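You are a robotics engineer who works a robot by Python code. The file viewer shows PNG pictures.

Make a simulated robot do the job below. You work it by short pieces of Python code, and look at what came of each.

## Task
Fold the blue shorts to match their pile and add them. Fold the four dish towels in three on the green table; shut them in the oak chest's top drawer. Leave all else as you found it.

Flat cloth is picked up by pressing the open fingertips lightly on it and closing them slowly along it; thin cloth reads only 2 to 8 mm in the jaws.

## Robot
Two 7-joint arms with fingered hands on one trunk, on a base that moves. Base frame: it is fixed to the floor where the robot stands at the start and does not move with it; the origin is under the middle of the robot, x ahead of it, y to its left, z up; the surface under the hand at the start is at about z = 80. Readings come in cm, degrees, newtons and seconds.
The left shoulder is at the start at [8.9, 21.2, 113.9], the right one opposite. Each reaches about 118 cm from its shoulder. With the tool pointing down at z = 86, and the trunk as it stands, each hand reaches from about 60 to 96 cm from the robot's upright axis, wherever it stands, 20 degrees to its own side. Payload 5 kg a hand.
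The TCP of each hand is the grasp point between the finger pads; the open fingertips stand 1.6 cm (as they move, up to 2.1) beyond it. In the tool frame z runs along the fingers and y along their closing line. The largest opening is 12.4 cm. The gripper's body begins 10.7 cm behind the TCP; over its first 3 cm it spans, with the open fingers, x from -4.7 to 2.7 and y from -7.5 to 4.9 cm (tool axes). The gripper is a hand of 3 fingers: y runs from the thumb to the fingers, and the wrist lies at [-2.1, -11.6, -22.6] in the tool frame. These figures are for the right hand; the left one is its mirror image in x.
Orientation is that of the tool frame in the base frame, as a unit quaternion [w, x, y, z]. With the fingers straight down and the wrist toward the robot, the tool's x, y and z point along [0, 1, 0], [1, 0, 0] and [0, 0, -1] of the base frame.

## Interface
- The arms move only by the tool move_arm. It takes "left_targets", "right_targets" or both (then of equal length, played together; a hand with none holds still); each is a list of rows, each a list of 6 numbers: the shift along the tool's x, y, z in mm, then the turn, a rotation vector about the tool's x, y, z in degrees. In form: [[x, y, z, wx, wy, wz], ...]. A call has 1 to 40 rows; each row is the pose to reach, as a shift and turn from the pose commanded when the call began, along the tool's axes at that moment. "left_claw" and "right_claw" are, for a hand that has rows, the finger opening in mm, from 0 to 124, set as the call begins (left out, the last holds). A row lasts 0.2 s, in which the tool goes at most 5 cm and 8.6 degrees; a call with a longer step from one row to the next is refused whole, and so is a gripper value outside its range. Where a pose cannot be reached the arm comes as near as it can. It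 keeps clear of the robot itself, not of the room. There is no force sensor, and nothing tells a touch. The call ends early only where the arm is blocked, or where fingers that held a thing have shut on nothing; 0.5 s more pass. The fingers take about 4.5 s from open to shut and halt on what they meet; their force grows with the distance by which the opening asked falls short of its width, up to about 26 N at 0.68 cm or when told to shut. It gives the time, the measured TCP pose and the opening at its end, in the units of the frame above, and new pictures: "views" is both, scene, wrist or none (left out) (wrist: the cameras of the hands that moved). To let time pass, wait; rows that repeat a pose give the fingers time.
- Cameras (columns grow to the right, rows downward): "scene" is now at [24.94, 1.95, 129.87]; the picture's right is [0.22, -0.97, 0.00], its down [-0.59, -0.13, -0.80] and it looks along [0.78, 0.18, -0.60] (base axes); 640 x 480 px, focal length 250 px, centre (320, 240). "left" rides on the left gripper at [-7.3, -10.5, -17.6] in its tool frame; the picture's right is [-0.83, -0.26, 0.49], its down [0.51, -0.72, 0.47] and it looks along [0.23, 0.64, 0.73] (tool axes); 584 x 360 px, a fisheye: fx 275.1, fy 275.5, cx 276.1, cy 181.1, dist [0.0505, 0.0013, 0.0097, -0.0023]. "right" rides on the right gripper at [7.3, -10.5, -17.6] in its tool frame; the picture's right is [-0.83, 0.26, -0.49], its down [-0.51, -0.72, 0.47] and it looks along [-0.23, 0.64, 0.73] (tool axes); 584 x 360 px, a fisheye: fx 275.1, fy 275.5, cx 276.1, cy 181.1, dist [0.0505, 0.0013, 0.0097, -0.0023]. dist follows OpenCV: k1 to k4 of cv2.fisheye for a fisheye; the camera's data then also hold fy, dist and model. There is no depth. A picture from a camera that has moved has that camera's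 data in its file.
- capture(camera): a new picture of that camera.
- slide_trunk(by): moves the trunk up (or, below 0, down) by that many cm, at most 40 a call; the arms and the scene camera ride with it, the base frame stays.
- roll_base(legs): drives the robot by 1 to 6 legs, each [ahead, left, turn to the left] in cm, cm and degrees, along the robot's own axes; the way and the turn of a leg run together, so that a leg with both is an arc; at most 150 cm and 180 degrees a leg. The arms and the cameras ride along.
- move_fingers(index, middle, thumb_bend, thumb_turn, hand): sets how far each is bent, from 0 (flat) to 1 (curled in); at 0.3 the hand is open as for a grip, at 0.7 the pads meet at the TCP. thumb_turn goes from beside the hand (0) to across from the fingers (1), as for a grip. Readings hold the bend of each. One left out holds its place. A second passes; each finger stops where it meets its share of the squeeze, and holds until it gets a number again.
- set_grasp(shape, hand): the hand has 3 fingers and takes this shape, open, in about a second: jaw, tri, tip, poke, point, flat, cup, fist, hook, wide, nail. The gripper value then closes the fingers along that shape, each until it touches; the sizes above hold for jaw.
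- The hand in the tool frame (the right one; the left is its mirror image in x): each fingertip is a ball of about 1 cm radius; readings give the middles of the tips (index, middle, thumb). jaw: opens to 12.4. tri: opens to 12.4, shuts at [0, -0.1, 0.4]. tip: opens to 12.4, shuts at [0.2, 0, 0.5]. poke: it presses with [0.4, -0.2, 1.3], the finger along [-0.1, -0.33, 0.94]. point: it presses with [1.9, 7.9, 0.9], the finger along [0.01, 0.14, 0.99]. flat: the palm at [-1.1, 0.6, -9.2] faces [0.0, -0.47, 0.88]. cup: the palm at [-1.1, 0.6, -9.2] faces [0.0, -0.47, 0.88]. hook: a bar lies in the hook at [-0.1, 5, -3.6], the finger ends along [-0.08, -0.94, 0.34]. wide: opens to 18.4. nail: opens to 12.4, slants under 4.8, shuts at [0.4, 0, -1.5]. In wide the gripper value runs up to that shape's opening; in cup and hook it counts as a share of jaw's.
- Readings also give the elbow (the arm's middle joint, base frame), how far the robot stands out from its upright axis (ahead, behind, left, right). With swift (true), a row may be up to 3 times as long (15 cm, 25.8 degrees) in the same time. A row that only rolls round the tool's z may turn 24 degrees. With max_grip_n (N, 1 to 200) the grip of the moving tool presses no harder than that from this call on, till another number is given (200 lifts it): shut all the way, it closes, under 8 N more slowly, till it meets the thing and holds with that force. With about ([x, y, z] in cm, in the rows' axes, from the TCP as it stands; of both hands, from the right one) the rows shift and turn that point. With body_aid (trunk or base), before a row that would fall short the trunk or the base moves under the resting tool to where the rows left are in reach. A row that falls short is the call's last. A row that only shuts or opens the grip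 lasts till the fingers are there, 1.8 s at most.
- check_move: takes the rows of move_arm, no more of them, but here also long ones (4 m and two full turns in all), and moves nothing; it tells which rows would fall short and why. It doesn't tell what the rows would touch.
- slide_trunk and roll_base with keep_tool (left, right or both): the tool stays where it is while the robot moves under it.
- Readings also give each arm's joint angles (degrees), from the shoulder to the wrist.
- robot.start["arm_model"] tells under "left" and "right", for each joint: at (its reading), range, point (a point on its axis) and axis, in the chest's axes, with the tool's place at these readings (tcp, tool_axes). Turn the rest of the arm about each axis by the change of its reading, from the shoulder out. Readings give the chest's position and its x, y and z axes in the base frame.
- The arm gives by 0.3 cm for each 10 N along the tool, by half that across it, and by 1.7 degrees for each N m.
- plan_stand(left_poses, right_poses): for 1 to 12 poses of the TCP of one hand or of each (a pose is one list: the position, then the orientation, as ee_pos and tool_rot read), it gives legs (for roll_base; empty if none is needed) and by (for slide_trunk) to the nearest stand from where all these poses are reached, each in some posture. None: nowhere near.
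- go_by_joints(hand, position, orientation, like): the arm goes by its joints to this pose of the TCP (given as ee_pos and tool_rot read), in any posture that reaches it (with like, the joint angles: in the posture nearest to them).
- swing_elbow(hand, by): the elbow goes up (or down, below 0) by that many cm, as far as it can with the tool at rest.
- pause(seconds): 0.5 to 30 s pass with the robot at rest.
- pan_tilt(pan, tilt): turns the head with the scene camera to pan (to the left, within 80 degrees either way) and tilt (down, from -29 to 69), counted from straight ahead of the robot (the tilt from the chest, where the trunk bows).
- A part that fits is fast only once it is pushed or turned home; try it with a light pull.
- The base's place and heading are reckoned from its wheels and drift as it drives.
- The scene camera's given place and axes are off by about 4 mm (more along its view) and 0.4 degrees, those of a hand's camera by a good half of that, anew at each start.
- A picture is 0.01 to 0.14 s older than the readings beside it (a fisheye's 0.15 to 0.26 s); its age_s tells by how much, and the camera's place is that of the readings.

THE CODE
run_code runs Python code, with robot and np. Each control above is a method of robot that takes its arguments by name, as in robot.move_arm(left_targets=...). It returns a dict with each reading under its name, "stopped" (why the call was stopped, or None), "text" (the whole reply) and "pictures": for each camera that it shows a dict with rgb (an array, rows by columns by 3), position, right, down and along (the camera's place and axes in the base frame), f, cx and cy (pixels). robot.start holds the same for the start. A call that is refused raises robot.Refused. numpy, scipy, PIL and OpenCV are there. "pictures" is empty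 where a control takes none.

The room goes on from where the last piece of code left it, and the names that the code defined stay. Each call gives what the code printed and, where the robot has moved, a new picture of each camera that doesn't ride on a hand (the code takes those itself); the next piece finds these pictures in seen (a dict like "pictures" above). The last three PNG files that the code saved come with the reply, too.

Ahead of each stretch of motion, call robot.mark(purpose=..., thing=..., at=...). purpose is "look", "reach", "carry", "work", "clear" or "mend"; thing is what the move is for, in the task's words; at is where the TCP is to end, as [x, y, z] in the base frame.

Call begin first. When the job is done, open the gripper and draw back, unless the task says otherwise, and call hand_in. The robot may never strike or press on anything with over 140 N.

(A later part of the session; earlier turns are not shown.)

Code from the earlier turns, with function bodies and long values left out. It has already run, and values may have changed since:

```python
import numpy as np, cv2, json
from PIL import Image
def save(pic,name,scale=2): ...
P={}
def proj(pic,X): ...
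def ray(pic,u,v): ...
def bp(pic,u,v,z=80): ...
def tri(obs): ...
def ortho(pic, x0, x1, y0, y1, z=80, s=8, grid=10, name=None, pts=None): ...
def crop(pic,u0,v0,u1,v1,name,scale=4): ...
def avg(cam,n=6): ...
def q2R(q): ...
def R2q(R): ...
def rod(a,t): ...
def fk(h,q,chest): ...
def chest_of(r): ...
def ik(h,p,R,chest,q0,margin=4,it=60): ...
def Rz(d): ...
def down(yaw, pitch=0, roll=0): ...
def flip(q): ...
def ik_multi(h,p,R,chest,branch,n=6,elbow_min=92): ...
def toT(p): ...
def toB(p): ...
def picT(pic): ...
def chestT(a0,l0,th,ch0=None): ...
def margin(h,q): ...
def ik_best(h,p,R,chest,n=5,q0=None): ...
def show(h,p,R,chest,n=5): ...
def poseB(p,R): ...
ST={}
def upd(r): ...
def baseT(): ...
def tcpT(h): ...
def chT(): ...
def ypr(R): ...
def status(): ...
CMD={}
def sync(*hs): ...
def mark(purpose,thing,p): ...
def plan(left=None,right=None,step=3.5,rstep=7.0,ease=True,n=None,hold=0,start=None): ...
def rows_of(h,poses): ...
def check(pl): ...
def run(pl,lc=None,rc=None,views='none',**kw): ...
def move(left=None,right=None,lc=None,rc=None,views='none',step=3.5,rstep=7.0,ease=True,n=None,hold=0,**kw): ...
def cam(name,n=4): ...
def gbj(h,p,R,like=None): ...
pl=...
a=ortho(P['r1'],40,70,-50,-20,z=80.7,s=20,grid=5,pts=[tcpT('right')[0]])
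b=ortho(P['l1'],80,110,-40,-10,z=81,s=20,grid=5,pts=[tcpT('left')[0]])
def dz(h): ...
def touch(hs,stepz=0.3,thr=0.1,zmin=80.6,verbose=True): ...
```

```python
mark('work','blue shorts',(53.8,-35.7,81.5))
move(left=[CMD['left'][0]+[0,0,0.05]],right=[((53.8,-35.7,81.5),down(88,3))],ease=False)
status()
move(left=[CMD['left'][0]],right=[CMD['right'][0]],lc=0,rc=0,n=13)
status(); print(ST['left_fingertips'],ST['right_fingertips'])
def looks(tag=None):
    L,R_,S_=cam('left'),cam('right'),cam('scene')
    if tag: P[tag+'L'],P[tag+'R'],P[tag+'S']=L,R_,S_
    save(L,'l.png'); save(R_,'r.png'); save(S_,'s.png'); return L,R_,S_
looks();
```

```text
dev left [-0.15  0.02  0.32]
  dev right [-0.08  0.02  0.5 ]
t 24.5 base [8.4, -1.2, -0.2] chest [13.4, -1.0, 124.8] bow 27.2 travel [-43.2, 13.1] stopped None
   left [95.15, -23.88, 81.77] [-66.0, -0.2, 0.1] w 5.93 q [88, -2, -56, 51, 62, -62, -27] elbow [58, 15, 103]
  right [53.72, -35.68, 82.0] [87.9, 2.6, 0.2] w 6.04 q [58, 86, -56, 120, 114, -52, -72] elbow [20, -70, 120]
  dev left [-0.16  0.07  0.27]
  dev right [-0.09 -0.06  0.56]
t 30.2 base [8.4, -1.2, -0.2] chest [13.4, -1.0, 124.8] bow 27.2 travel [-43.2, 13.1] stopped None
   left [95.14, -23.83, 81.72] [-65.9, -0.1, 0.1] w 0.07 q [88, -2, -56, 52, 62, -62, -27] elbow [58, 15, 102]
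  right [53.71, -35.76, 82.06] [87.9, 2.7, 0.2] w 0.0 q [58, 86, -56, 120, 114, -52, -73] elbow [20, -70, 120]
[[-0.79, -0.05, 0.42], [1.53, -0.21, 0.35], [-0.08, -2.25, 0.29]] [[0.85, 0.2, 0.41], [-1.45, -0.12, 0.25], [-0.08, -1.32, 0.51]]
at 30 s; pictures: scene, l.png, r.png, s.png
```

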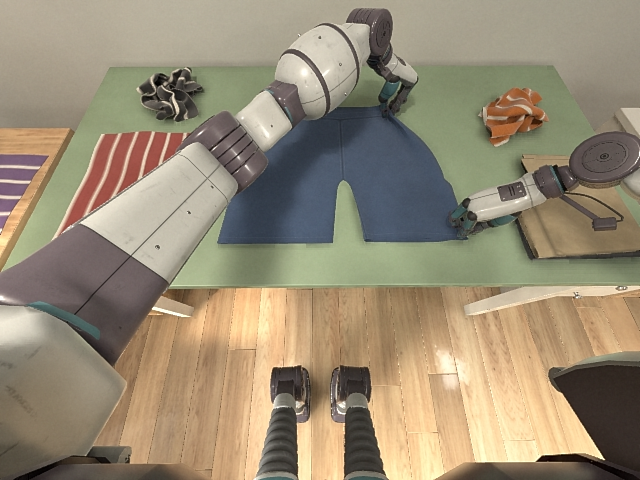

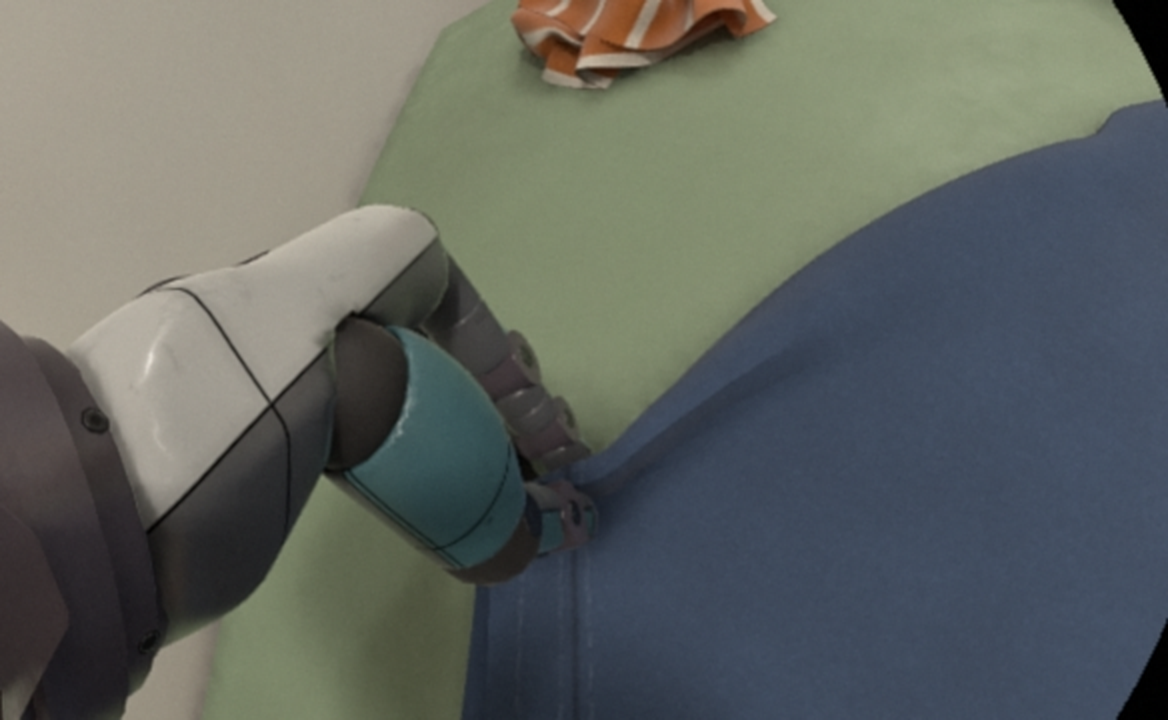

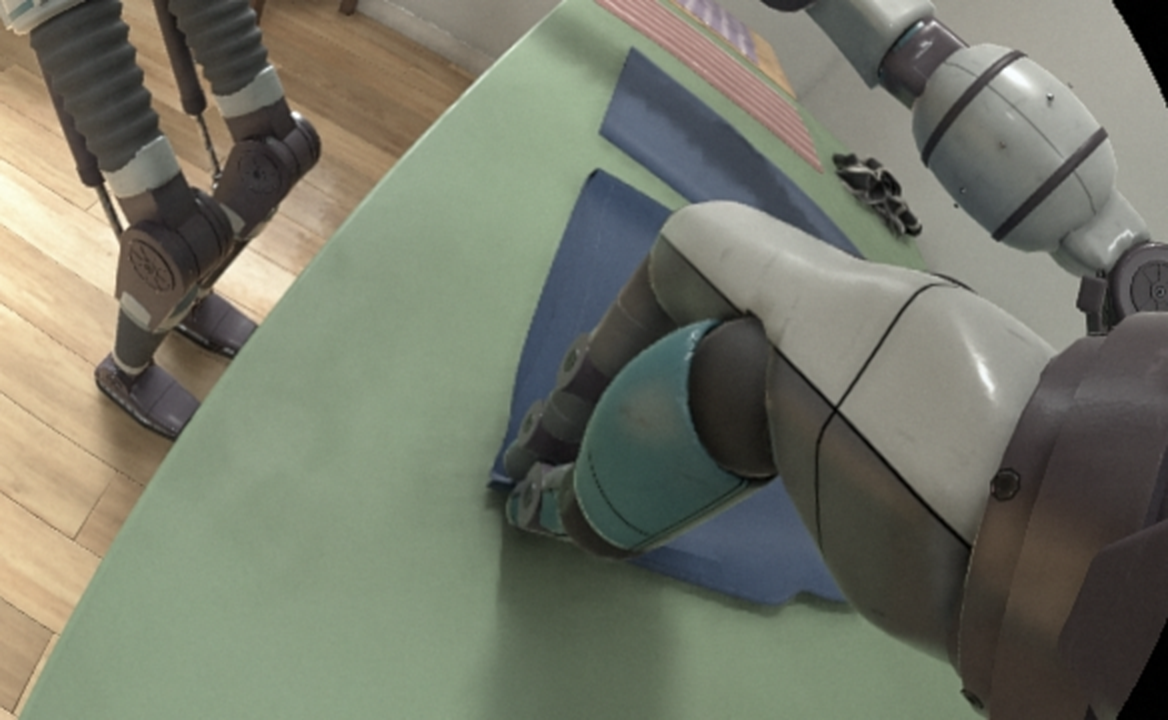

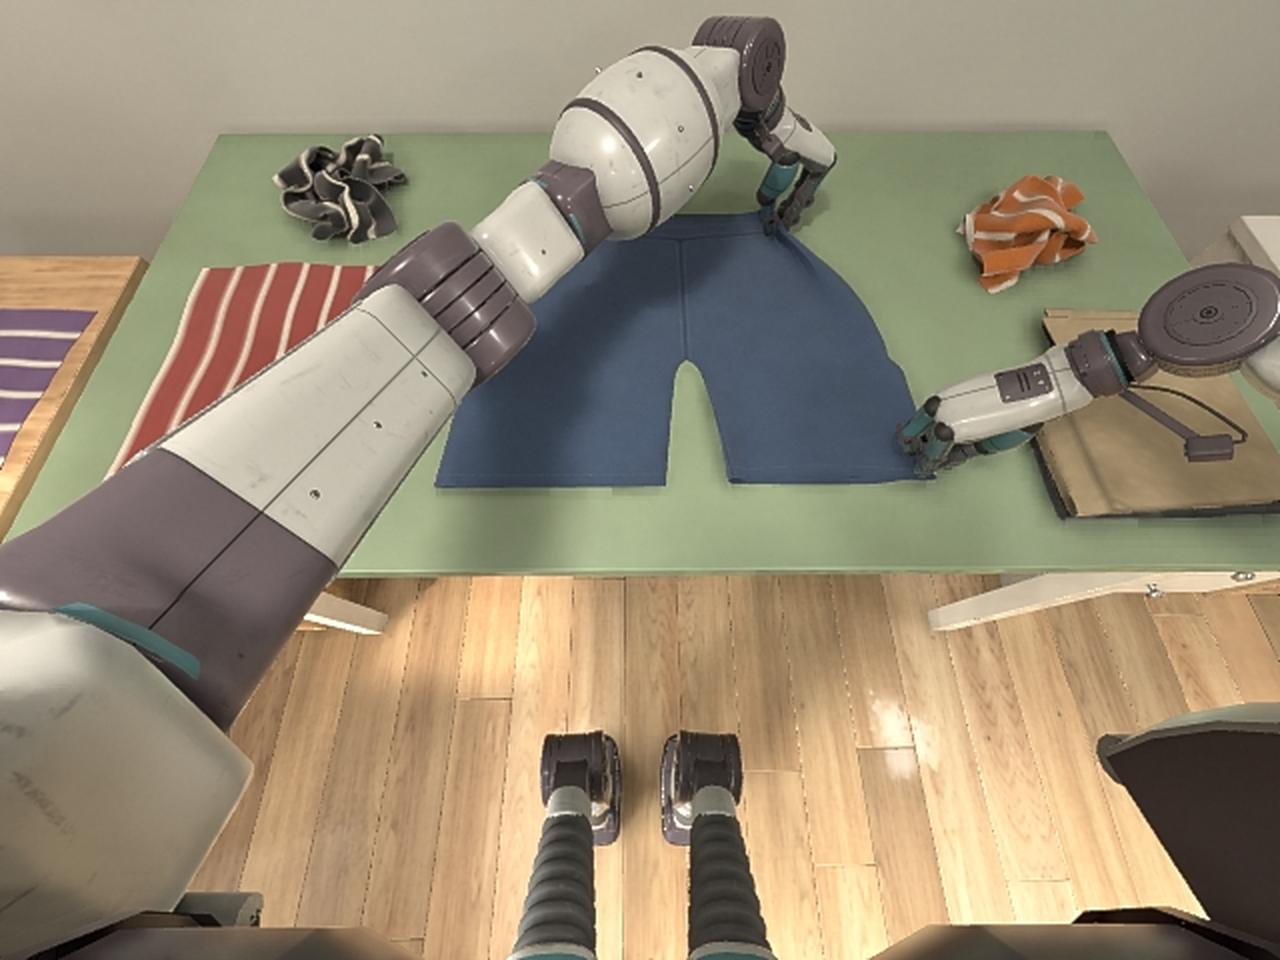

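```python
ortho(cam('scene'),40,110,-50,40,z=80.6,s=12,grid=5,name='o0.png')
mark('work','blue shorts',(95.3,9,84))
move(left=[(95.3,-23.7,83.5),((95.3,-22.3,86.5),down(-68))],right=[((53.8,-35.6,83.5),down(88)),((53.8,-34.0,88),down(88))],step=1.5)
status(); print(ST['left_fingertips'],ST['right_fingertips'])
L,R_,S_=cam('left'),cam('right'),cam('scene')
Image.fromarray(np.vstack([L['rgb'],R_['rgb']])).resize((1168,1440),Image.LANCZOS).save('w.png'); save(S_,'s.png')
```

```text
t 32.1 base [8.4, -1.2, -0.2] chest [13.6, -1.0, 124.7] bow 27.3 travel [-43.2, 13.1] stopped None
   left [95.27, -22.29, 86.47] [-68.0, 0.1, 0.2] w 0.06 q [90, 0, -54, 56, 63, -66, -27] elbow [59, 17, 104]
  right [53.75, -34.0, 87.99] [88.1, 0.1, 0.2] w 0.0 q [61, 87, -51, 126, 111, -56, -63] elbow [20, -70, 121]
[[-0.79, -0.05, 0.42], [1.53, -0.21, 0.35], [-0.08, -2.25, 0.29]] [[0.85, 0.17, 0.51], [-1.51, 0.09, 0.29], [-0.08, -1.32, 0.51]]
at 32 s; pictures: scene, o0.png, w.png, s.png
```

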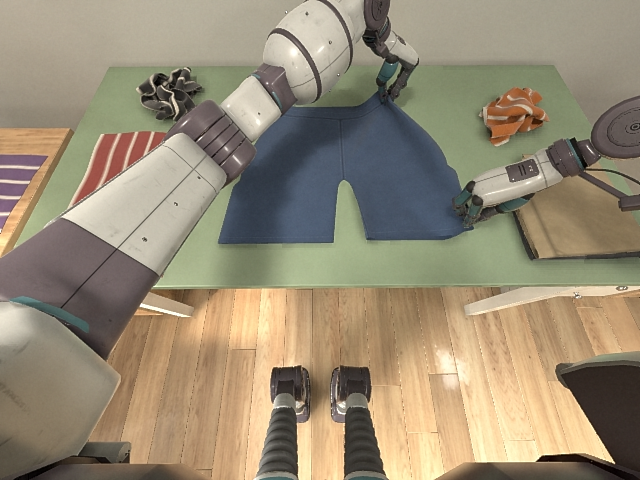

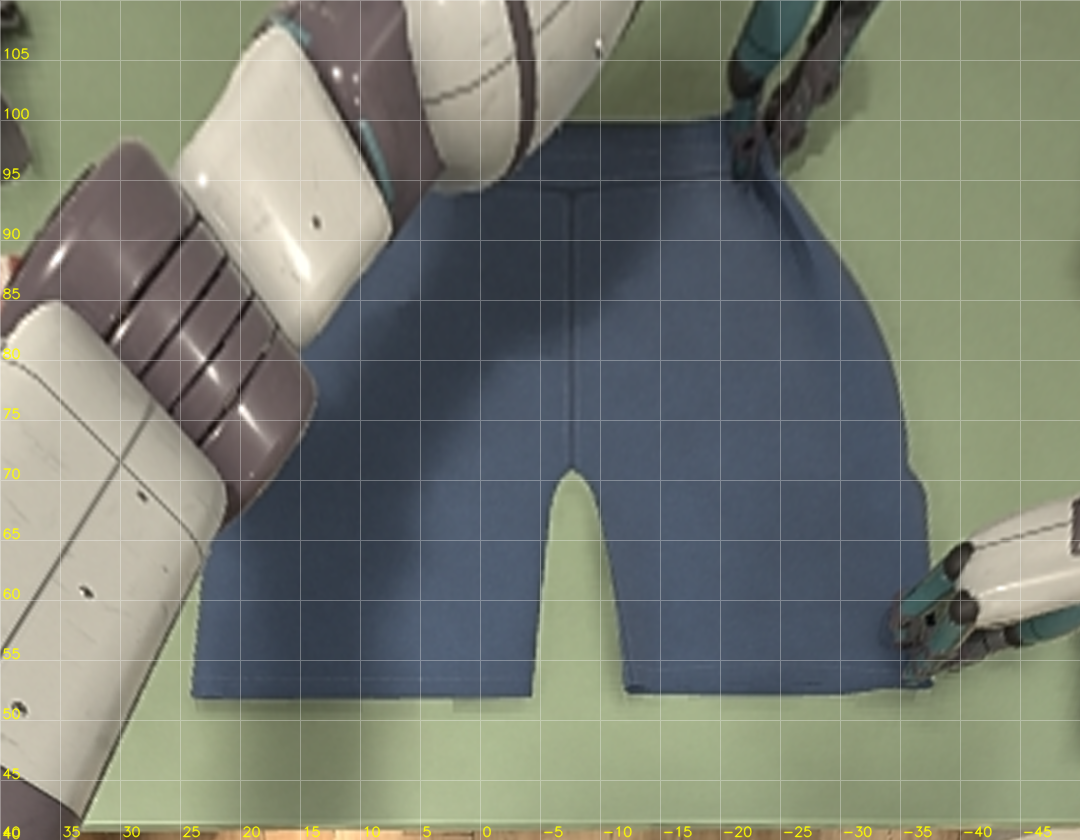

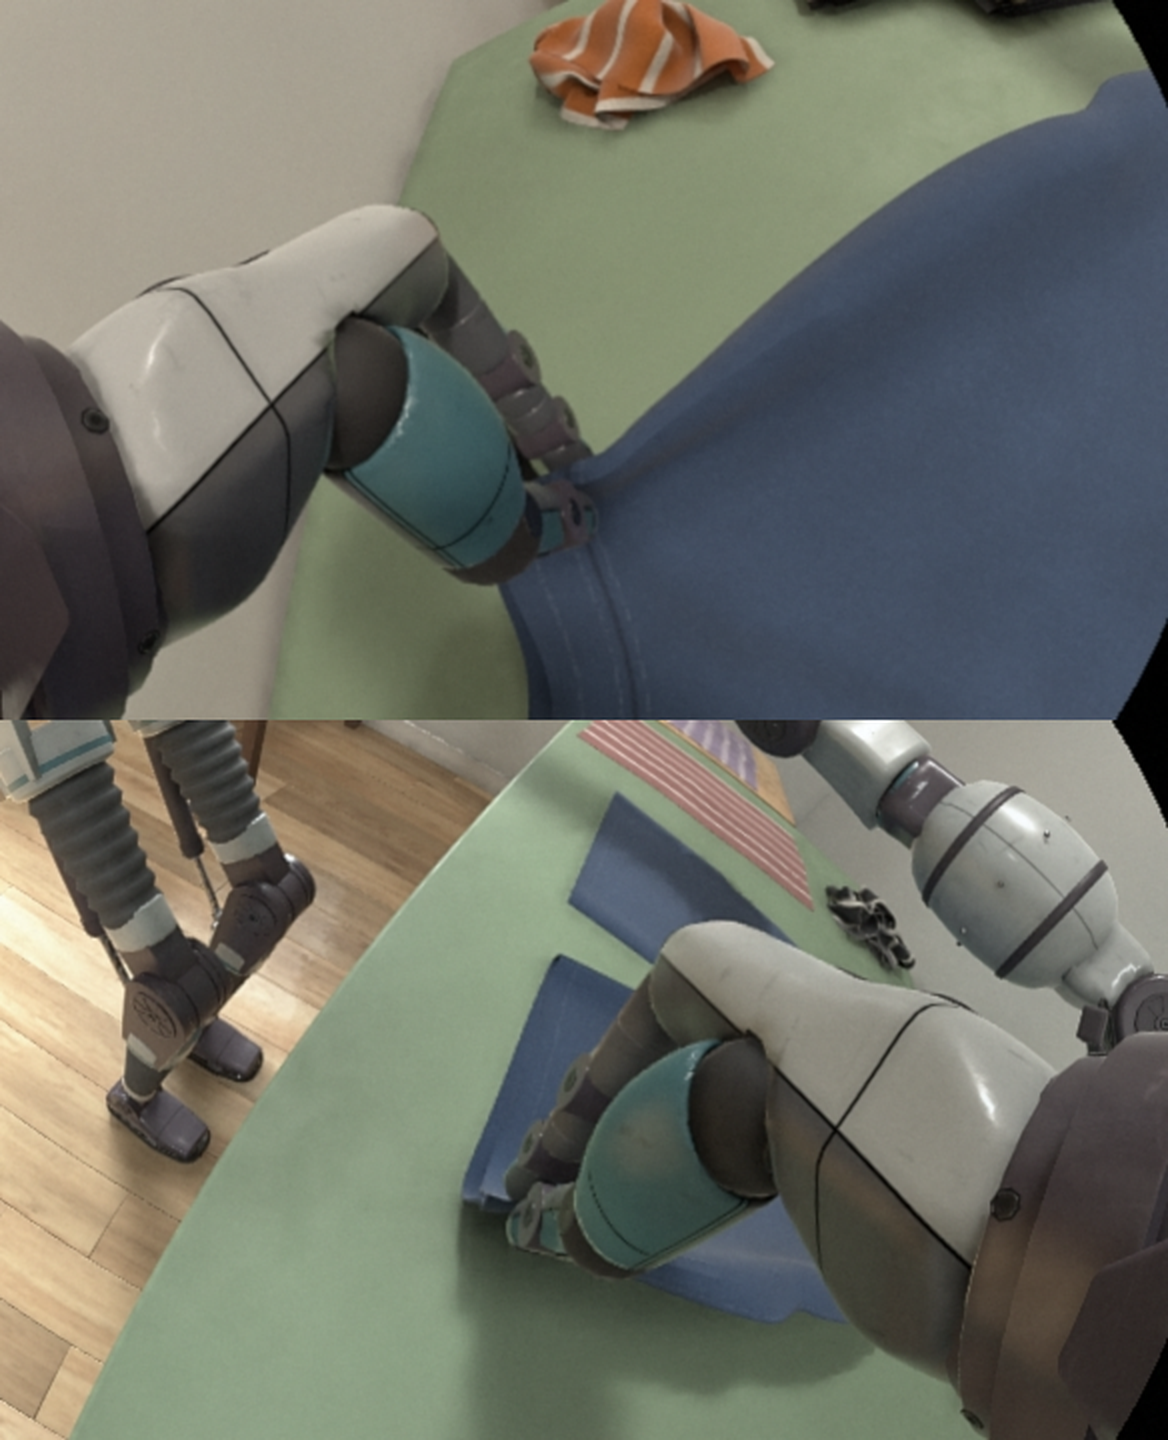

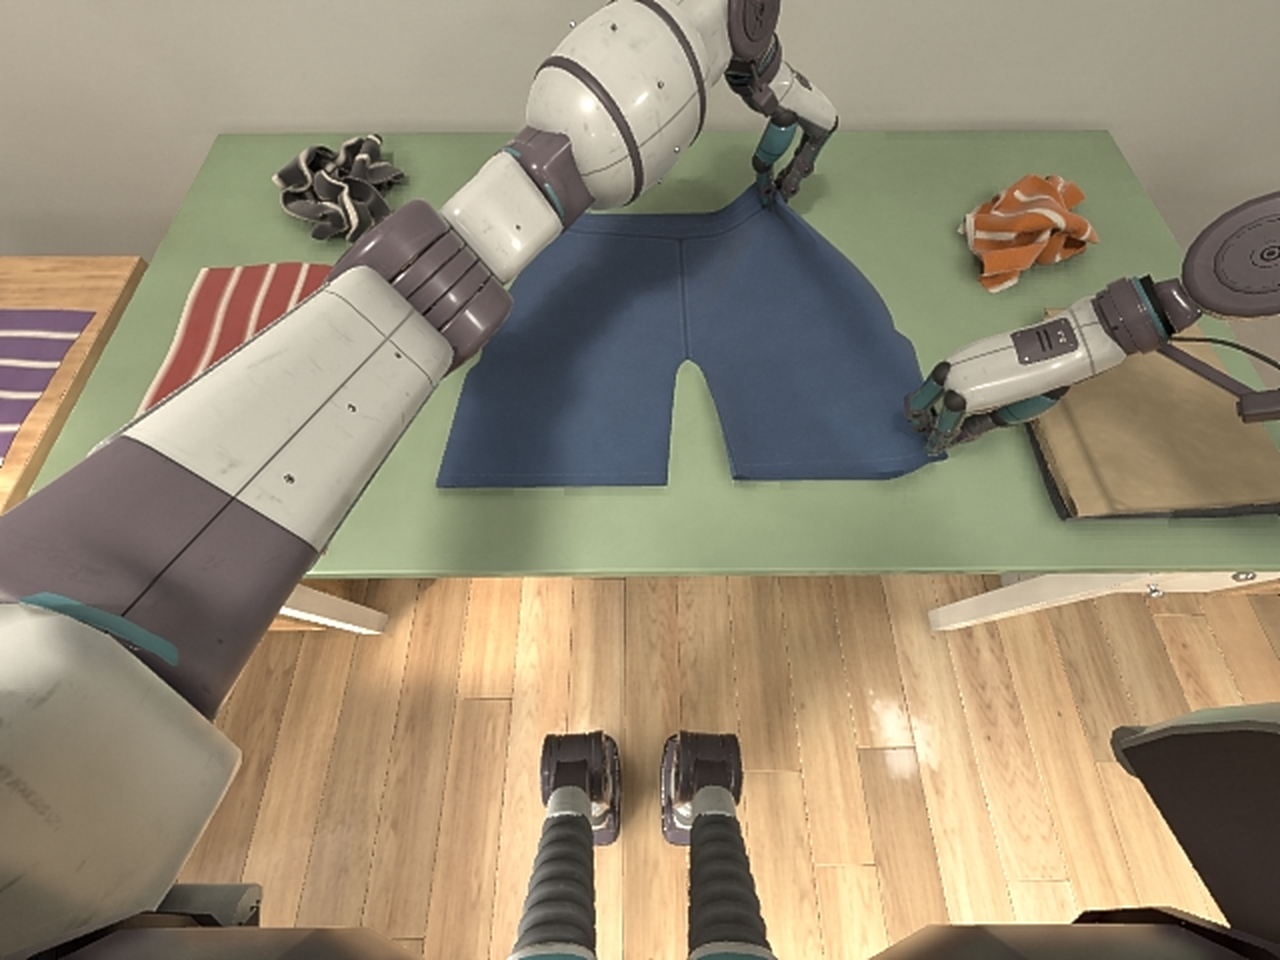

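```python
def arc(c,r,hgt,angs,z0=82.0): return [(c-r*np.cos(np.radians(t)),z0+hgt*np.sin(np.radians(t))) for t in angs]
angs=[40,65,90,115,140,160]
Lw=[((95.4,l,z),down(y)) for (l,z),y in zip(arc(-8.8,14.6,11.5,angs),[-70,-73,-76,-80,-84,-86])]
Rw=[((54.2,l,z),down(y)) for (l,z),y in zip(arc(-7.3,27.8,20.5,angs),[88,88,88,88,88,88])]
pl=plan(left=Lw,right=Rw,step=3.0)
t=check(pl); print(len(pl['left']),t)
if t.startswith('every row'):
    run(pl); status()
    L,R_,S_=cam('left'),cam('right'),cam('scene')
    def wr(L,R_,name='w.png'): Image.fromarray(np.vstack([L['rgb'],R_['rgb']])).resize((1168,1440),Image.LANCZOS).save(name)
    wr(L,R_); save(S_,'s.png')
```

```text
23 every row is in reach
left fingertips at the last pose, as now bent (base frame): [[89.8, 29.6, 85.5], [92.0, 30.6, 85.6], [89.9, 32.0, 85.6]]
right fingertips at the last pose, as now bent (base frame): [[46.3, 32.5, 88.6], [48.6, 32.8, 88.8], [47.6, 31.2, 88.6]]
t 37.4 base [8.4, -1.2, -0.2] chest [13.6, -1.0, 124.7] bow 27.3 travel [-43.2, 13.1] stopped None
   left [95.42, 4.96, 85.9] [-86.0, 0.0, 0.1] w 0.03 q [87, 20, -47, 62, 81, -81, -59] elbow [56, 34, 103]
  right [54.08, 18.88, 89.15] [88.1, 0.2, 0.6] w 0.0 q [83, 20, -73, 121, 62, -72, 4] elbow [54, -35, 99]
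at 38 s; pictures: scene, w.png, s.png
```

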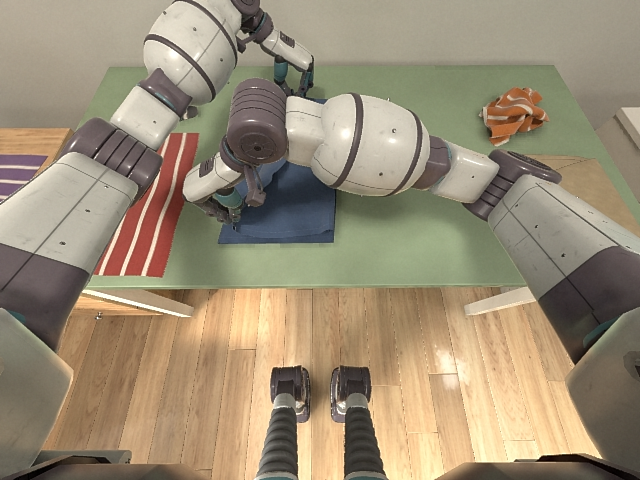

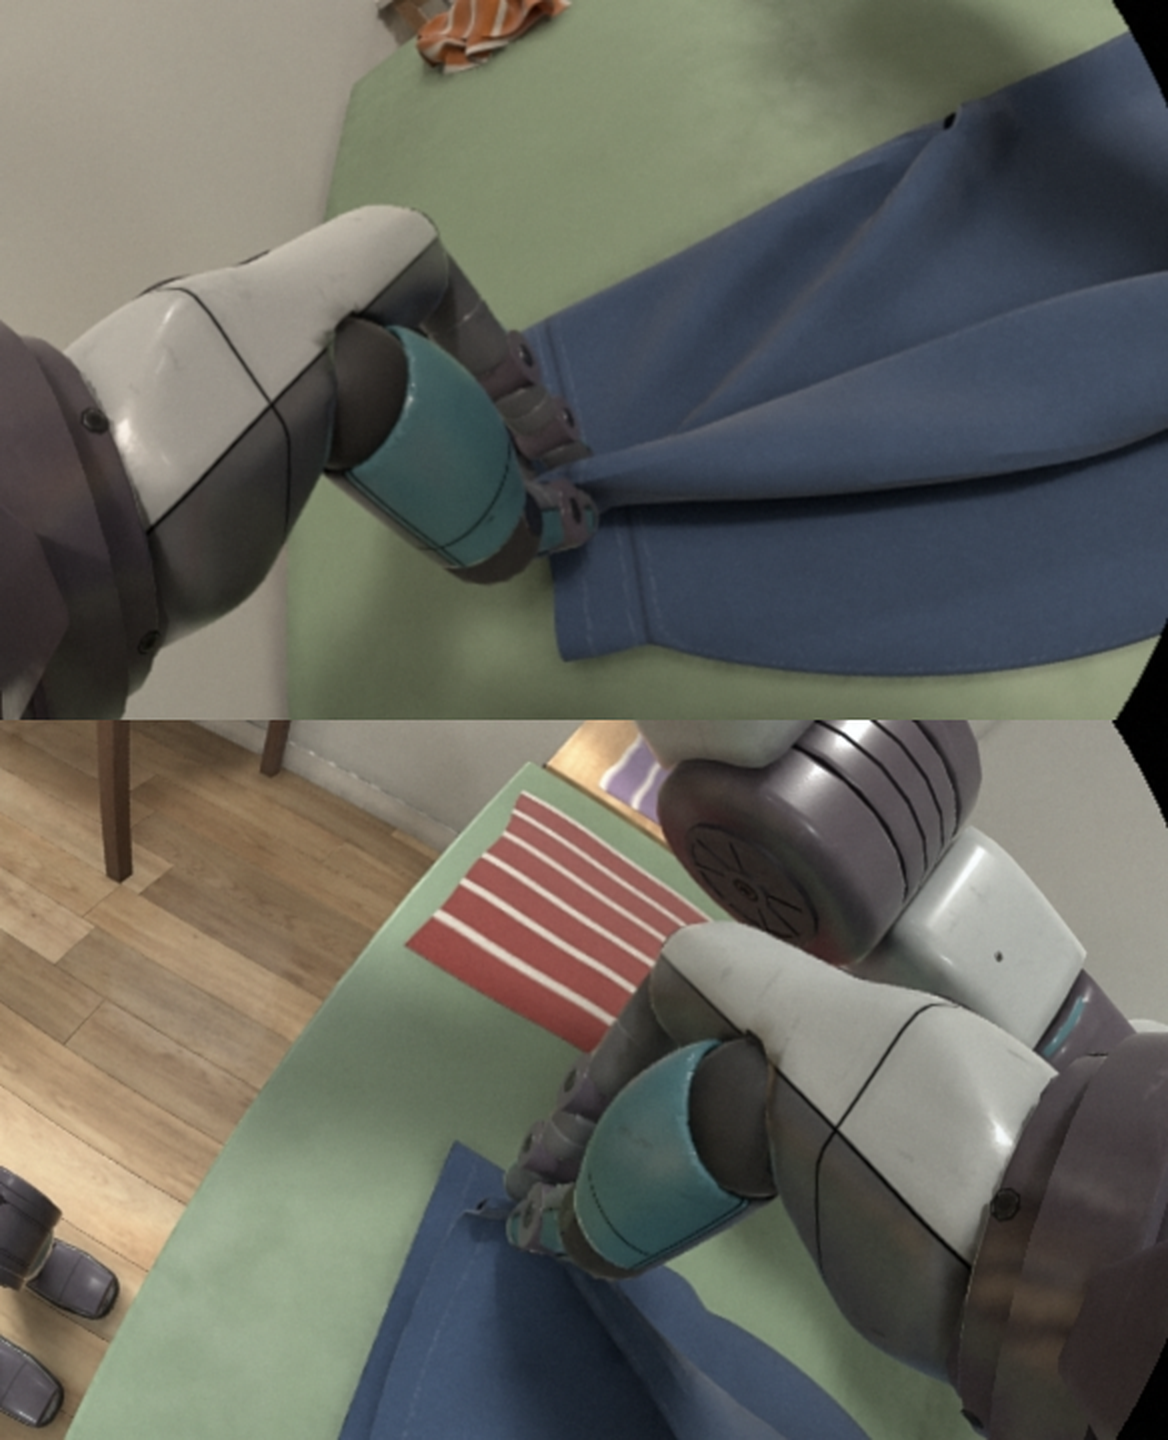

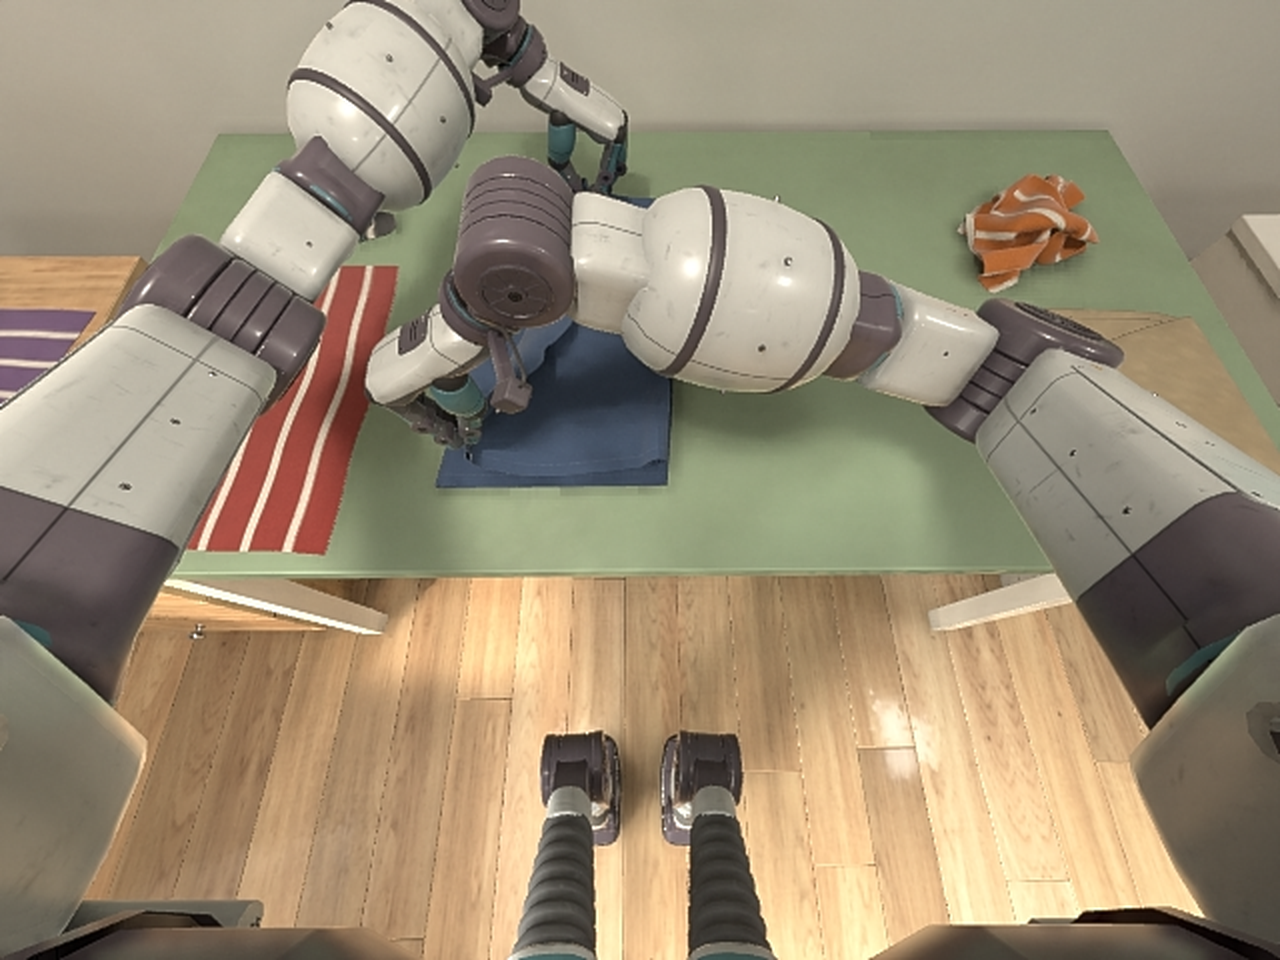

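```python
a=ortho(L,45,105,-20,35,z=81.2,s=10,grid=5,pts=[tcpT('left')[0]])
b=ortho(R_,45,105,-20,35,z=81.2,s=10,grid=5,pts=[tcpT('right')[0]])
c_=ortho(S_,45,105,-20,35,z=81.2,s=10,grid=5)
Image.fromarray(np.hstack([a,b,c_])).save('o0.png')
pl=plan(left=[((95.6,6.0,85),down(-88,50))],right=[((53,20.5,86),down(88,-45))],step=3)
print(check(pl))
```

```text
every row is in reach
left fingertips at the last pose, as now bent (base frame): [[89.8, 30.4, 84.7], [92.0, 31.4, 84.6], [90.1, 32.1, 83.1]]
right fingertips at the last pose, as now bent (base frame): [[44.7, 33.4, 85.6], [47.1, 33.9, 86.0], [46.0, 32.6, 86.7]]
at 38 s; pictures: scene, o0.png
```

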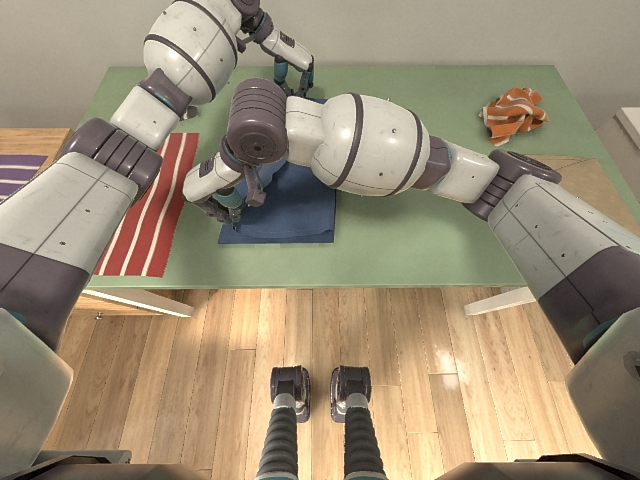

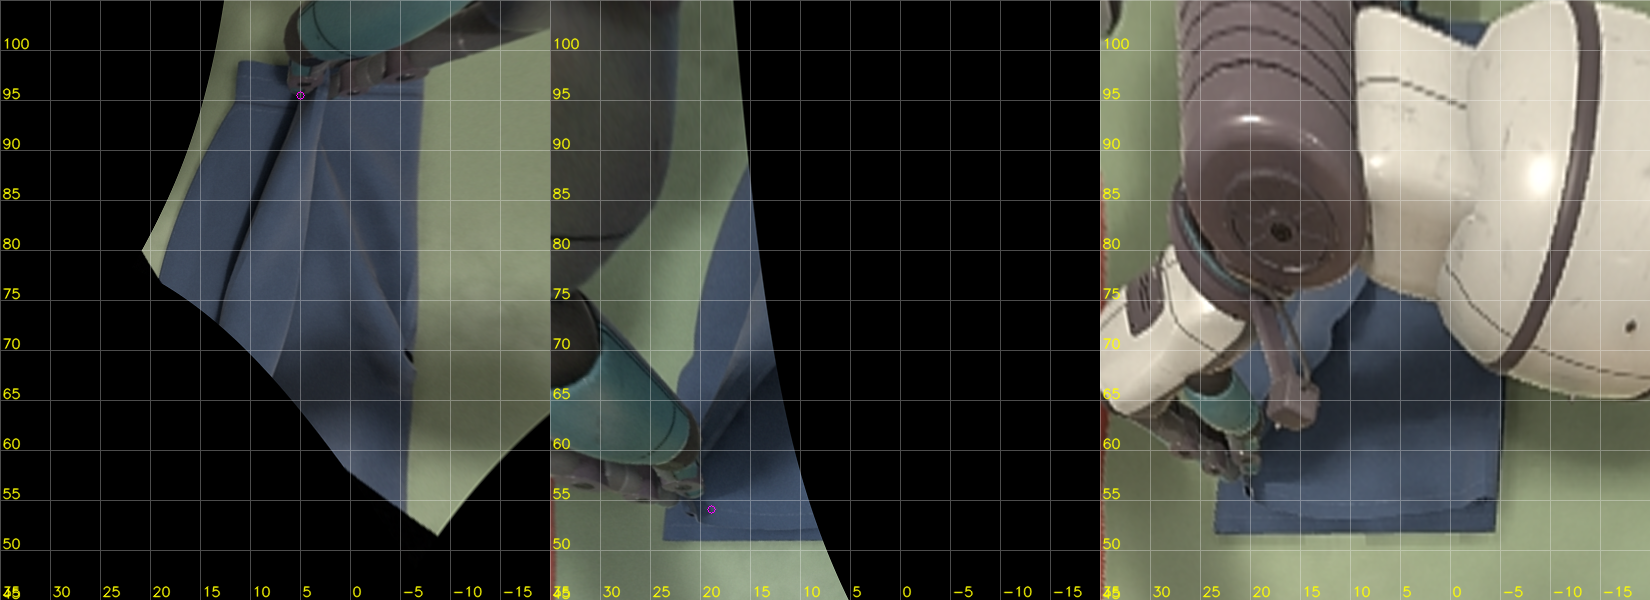

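```python
mark('work','blue shorts',(52.6,21,83.5))
pl=plan(left=[((95.8,6.8,85.6),down(-88,25)),((95.8,7.8,84.6),down(-88,40))],right=[((53.0,20.6,87),down(88,-20)),((52.5,21.5,84.2),down(88,-32))],step=2.5)
t=check(pl); print(t)
if t.startswith('every row'):
    run(pl); status()
    L,R_,S_=cam('left'),cam('right'),cam('scene')
    wr(L,R_); save(S_,'s.png')
```

```text
every row is in reach
left fingertips at the last pose, as now bent (base frame): [[89.5, 32.3, 84.2], [91.7, 33.2, 84.2], [89.8, 34.2, 82.9]]
right fingertips at the last pose, as now bent (base frame): [[43.9, 34.3, 83.8], [46.3, 34.7, 84.1], [45.2, 33.3, 84.6]]
t 40.0 base [8.4, -1.3, -0.2] chest [13.6, -1.1, 124.7] bow 27.3 travel [-43.2, 13.1] stopped None
   left [95.7, 7.79, 84.53] [-87.9, 40.0, -0.1] w 0.0 q [79, 20, -32, 46, 114, -81, -88] elbow [53, 35, 98]
  right [52.4, 21.54, 84.36] [88.2, -32.0, 0.3] w 0.0 q [92, 2, -85, 104, 65, -95, 11] elbow [59, -20, 103]
at 40 s; pictures: scene, w.png, s.png
```

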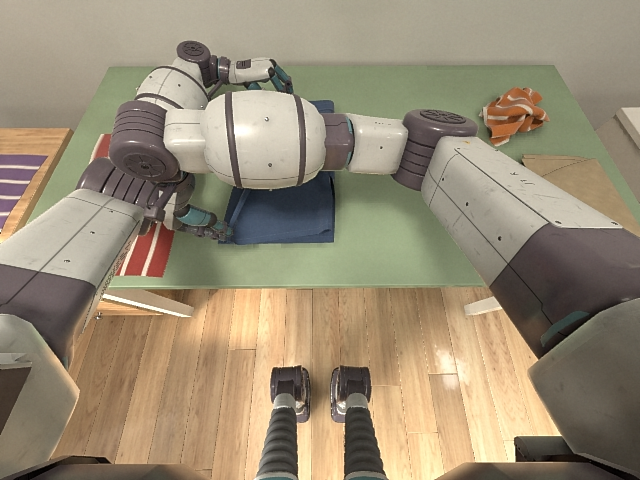

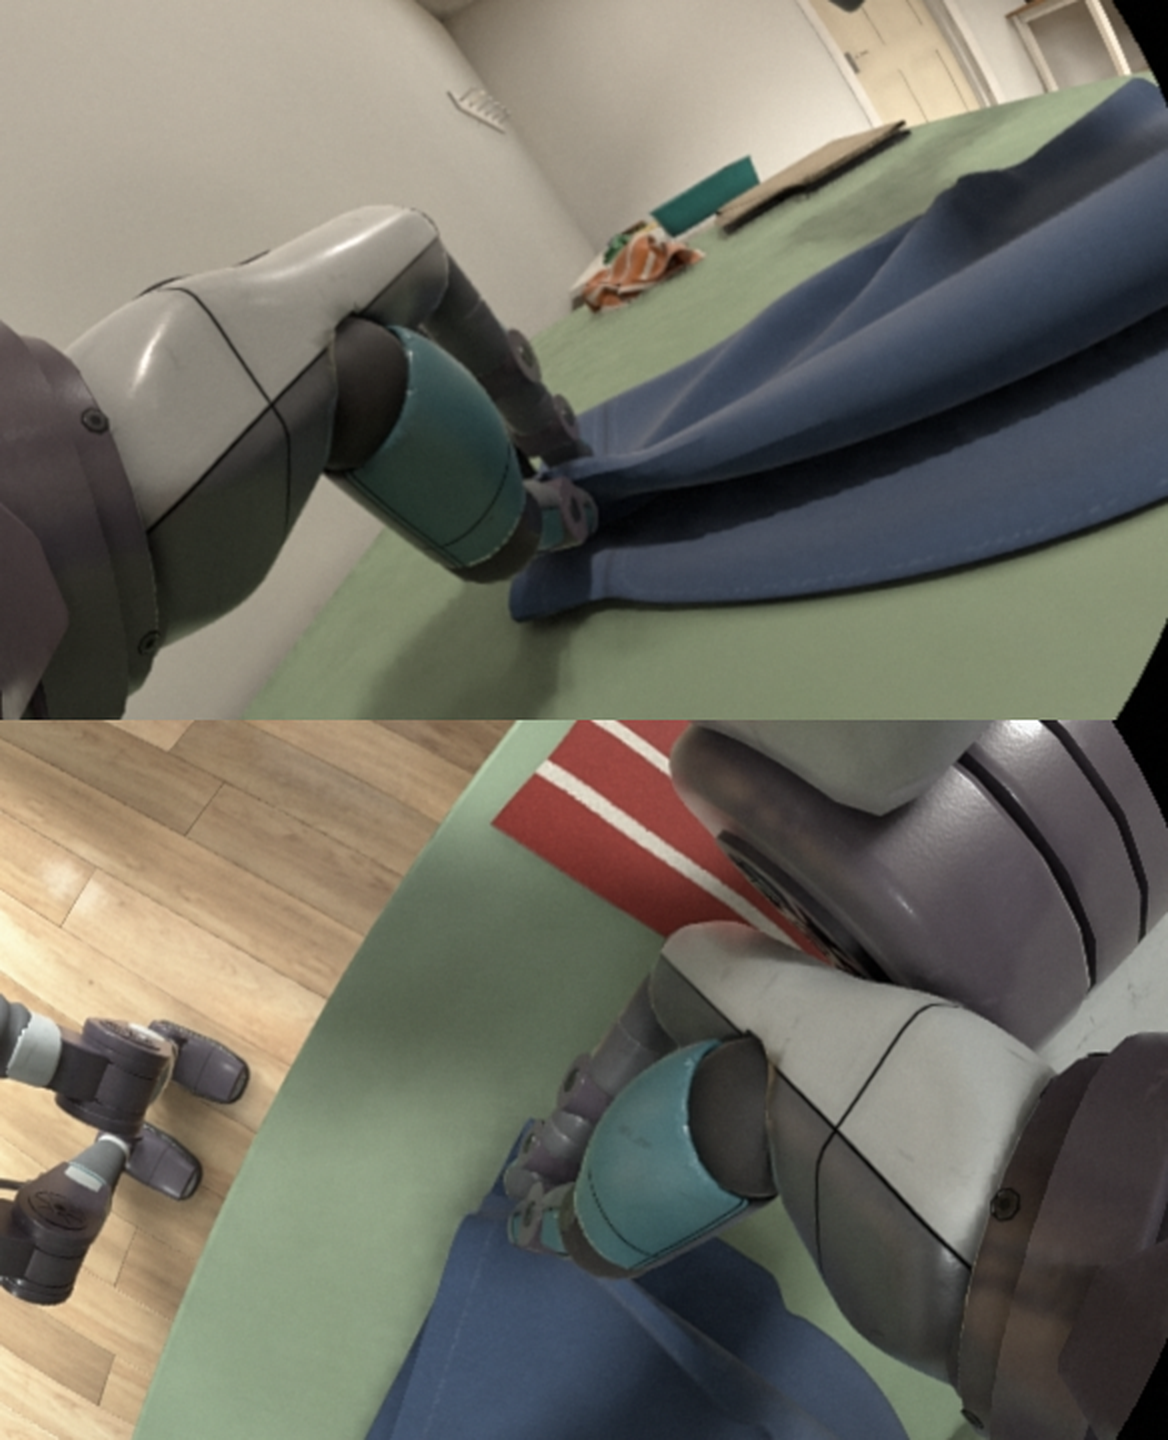

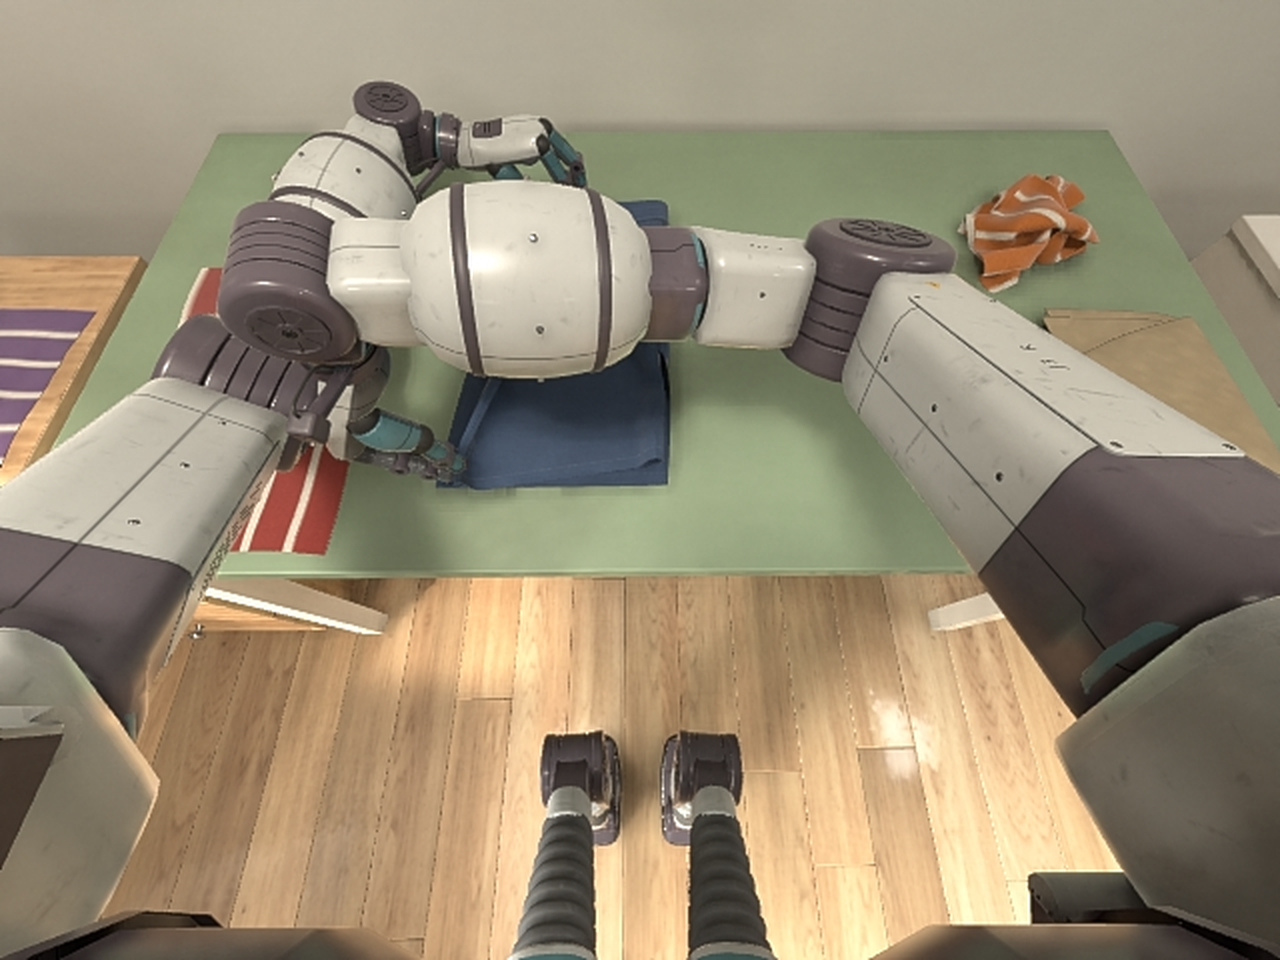

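```python
mark('clear','blue shorts',(62,-25,97))
move(left=[CMD['left'][0]+[0,0.2,0.7]],right=[CMD['right'][0]+[0,0,0.5]],lc=34,rc=30,n=6,ease=False)
status()
L,R_=cam('left'),cam('right'); wr(L,R_)
pl=plan(left=[((95.8,11,88.5),down(-85,30)),((94,18,94),down(-70,10)),((90,28,97),down(-50,0))],right=[((52.5,21,89),down(88,-15)),((54,10,97),down(85,0)),((62,-25,97),down(65,0))],step=4)
t=check(pl); print(t)
if t.startswith('every row'):
    run(pl,lc=60,rc=60); status()
    S_=cam('scene'); ortho(S_,42,108,-25,40,z=81.2,s=14,grid=5,name='o0.png')
    wr(cam('left'),cam('right'),'w2.png')
```

```text
t 41.9 base [8.4, -1.2, -0.2] chest [13.6, -1.0, 124.7] bow 27.3 travel [-43.2, 13.1] stopped None
   left [95.76, 8.03, 85.22] [-87.9, 39.9, -0.1] w 3.44 q [79, 20, -32, 47, 114, -81, -88] elbow [53, 35, 98]
  right [52.37, 21.57, 84.82] [88.2, -31.9, 0.3] w 3.08 q [92, 2, -85, 105, 66, -95, 12] elbow [59, -20, 103]
every row is in reach
left fingertips at the last pose, as now bent (base frame): [[81.2, 48.6, 96.5], [82.5, 50.6, 96.5], [77.1, 52.4, 96.7]]
right fingertips at the last pose, as now bent (base frame): [[65.9, -5.1, 96.5], [68.4, -5.6, 96.4], [66.0, -10.3, 96.6]]
t 45.9 base [8.4, -1.2, -0.2] chest [13.6, -1.0, 124.7] bow 27.3 travel [-43.2, 13.1] stopped None
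   left [89.97, 28.0, 96.97] [-50.1, 0.2, -0.2] w 5.81 q [85, 50, -46, 88, 83, -72, -23] elbow [45, 55, 108]
  right [61.97, -24.94, 96.94] [64.9, 0.2, 0.6] w 5.85 q [74, 74, -48, 129, 93, -61, -18] elbow [28, -68, 115]
at 46 s; pictures: scene, w.png, o0.png, w2.png
```

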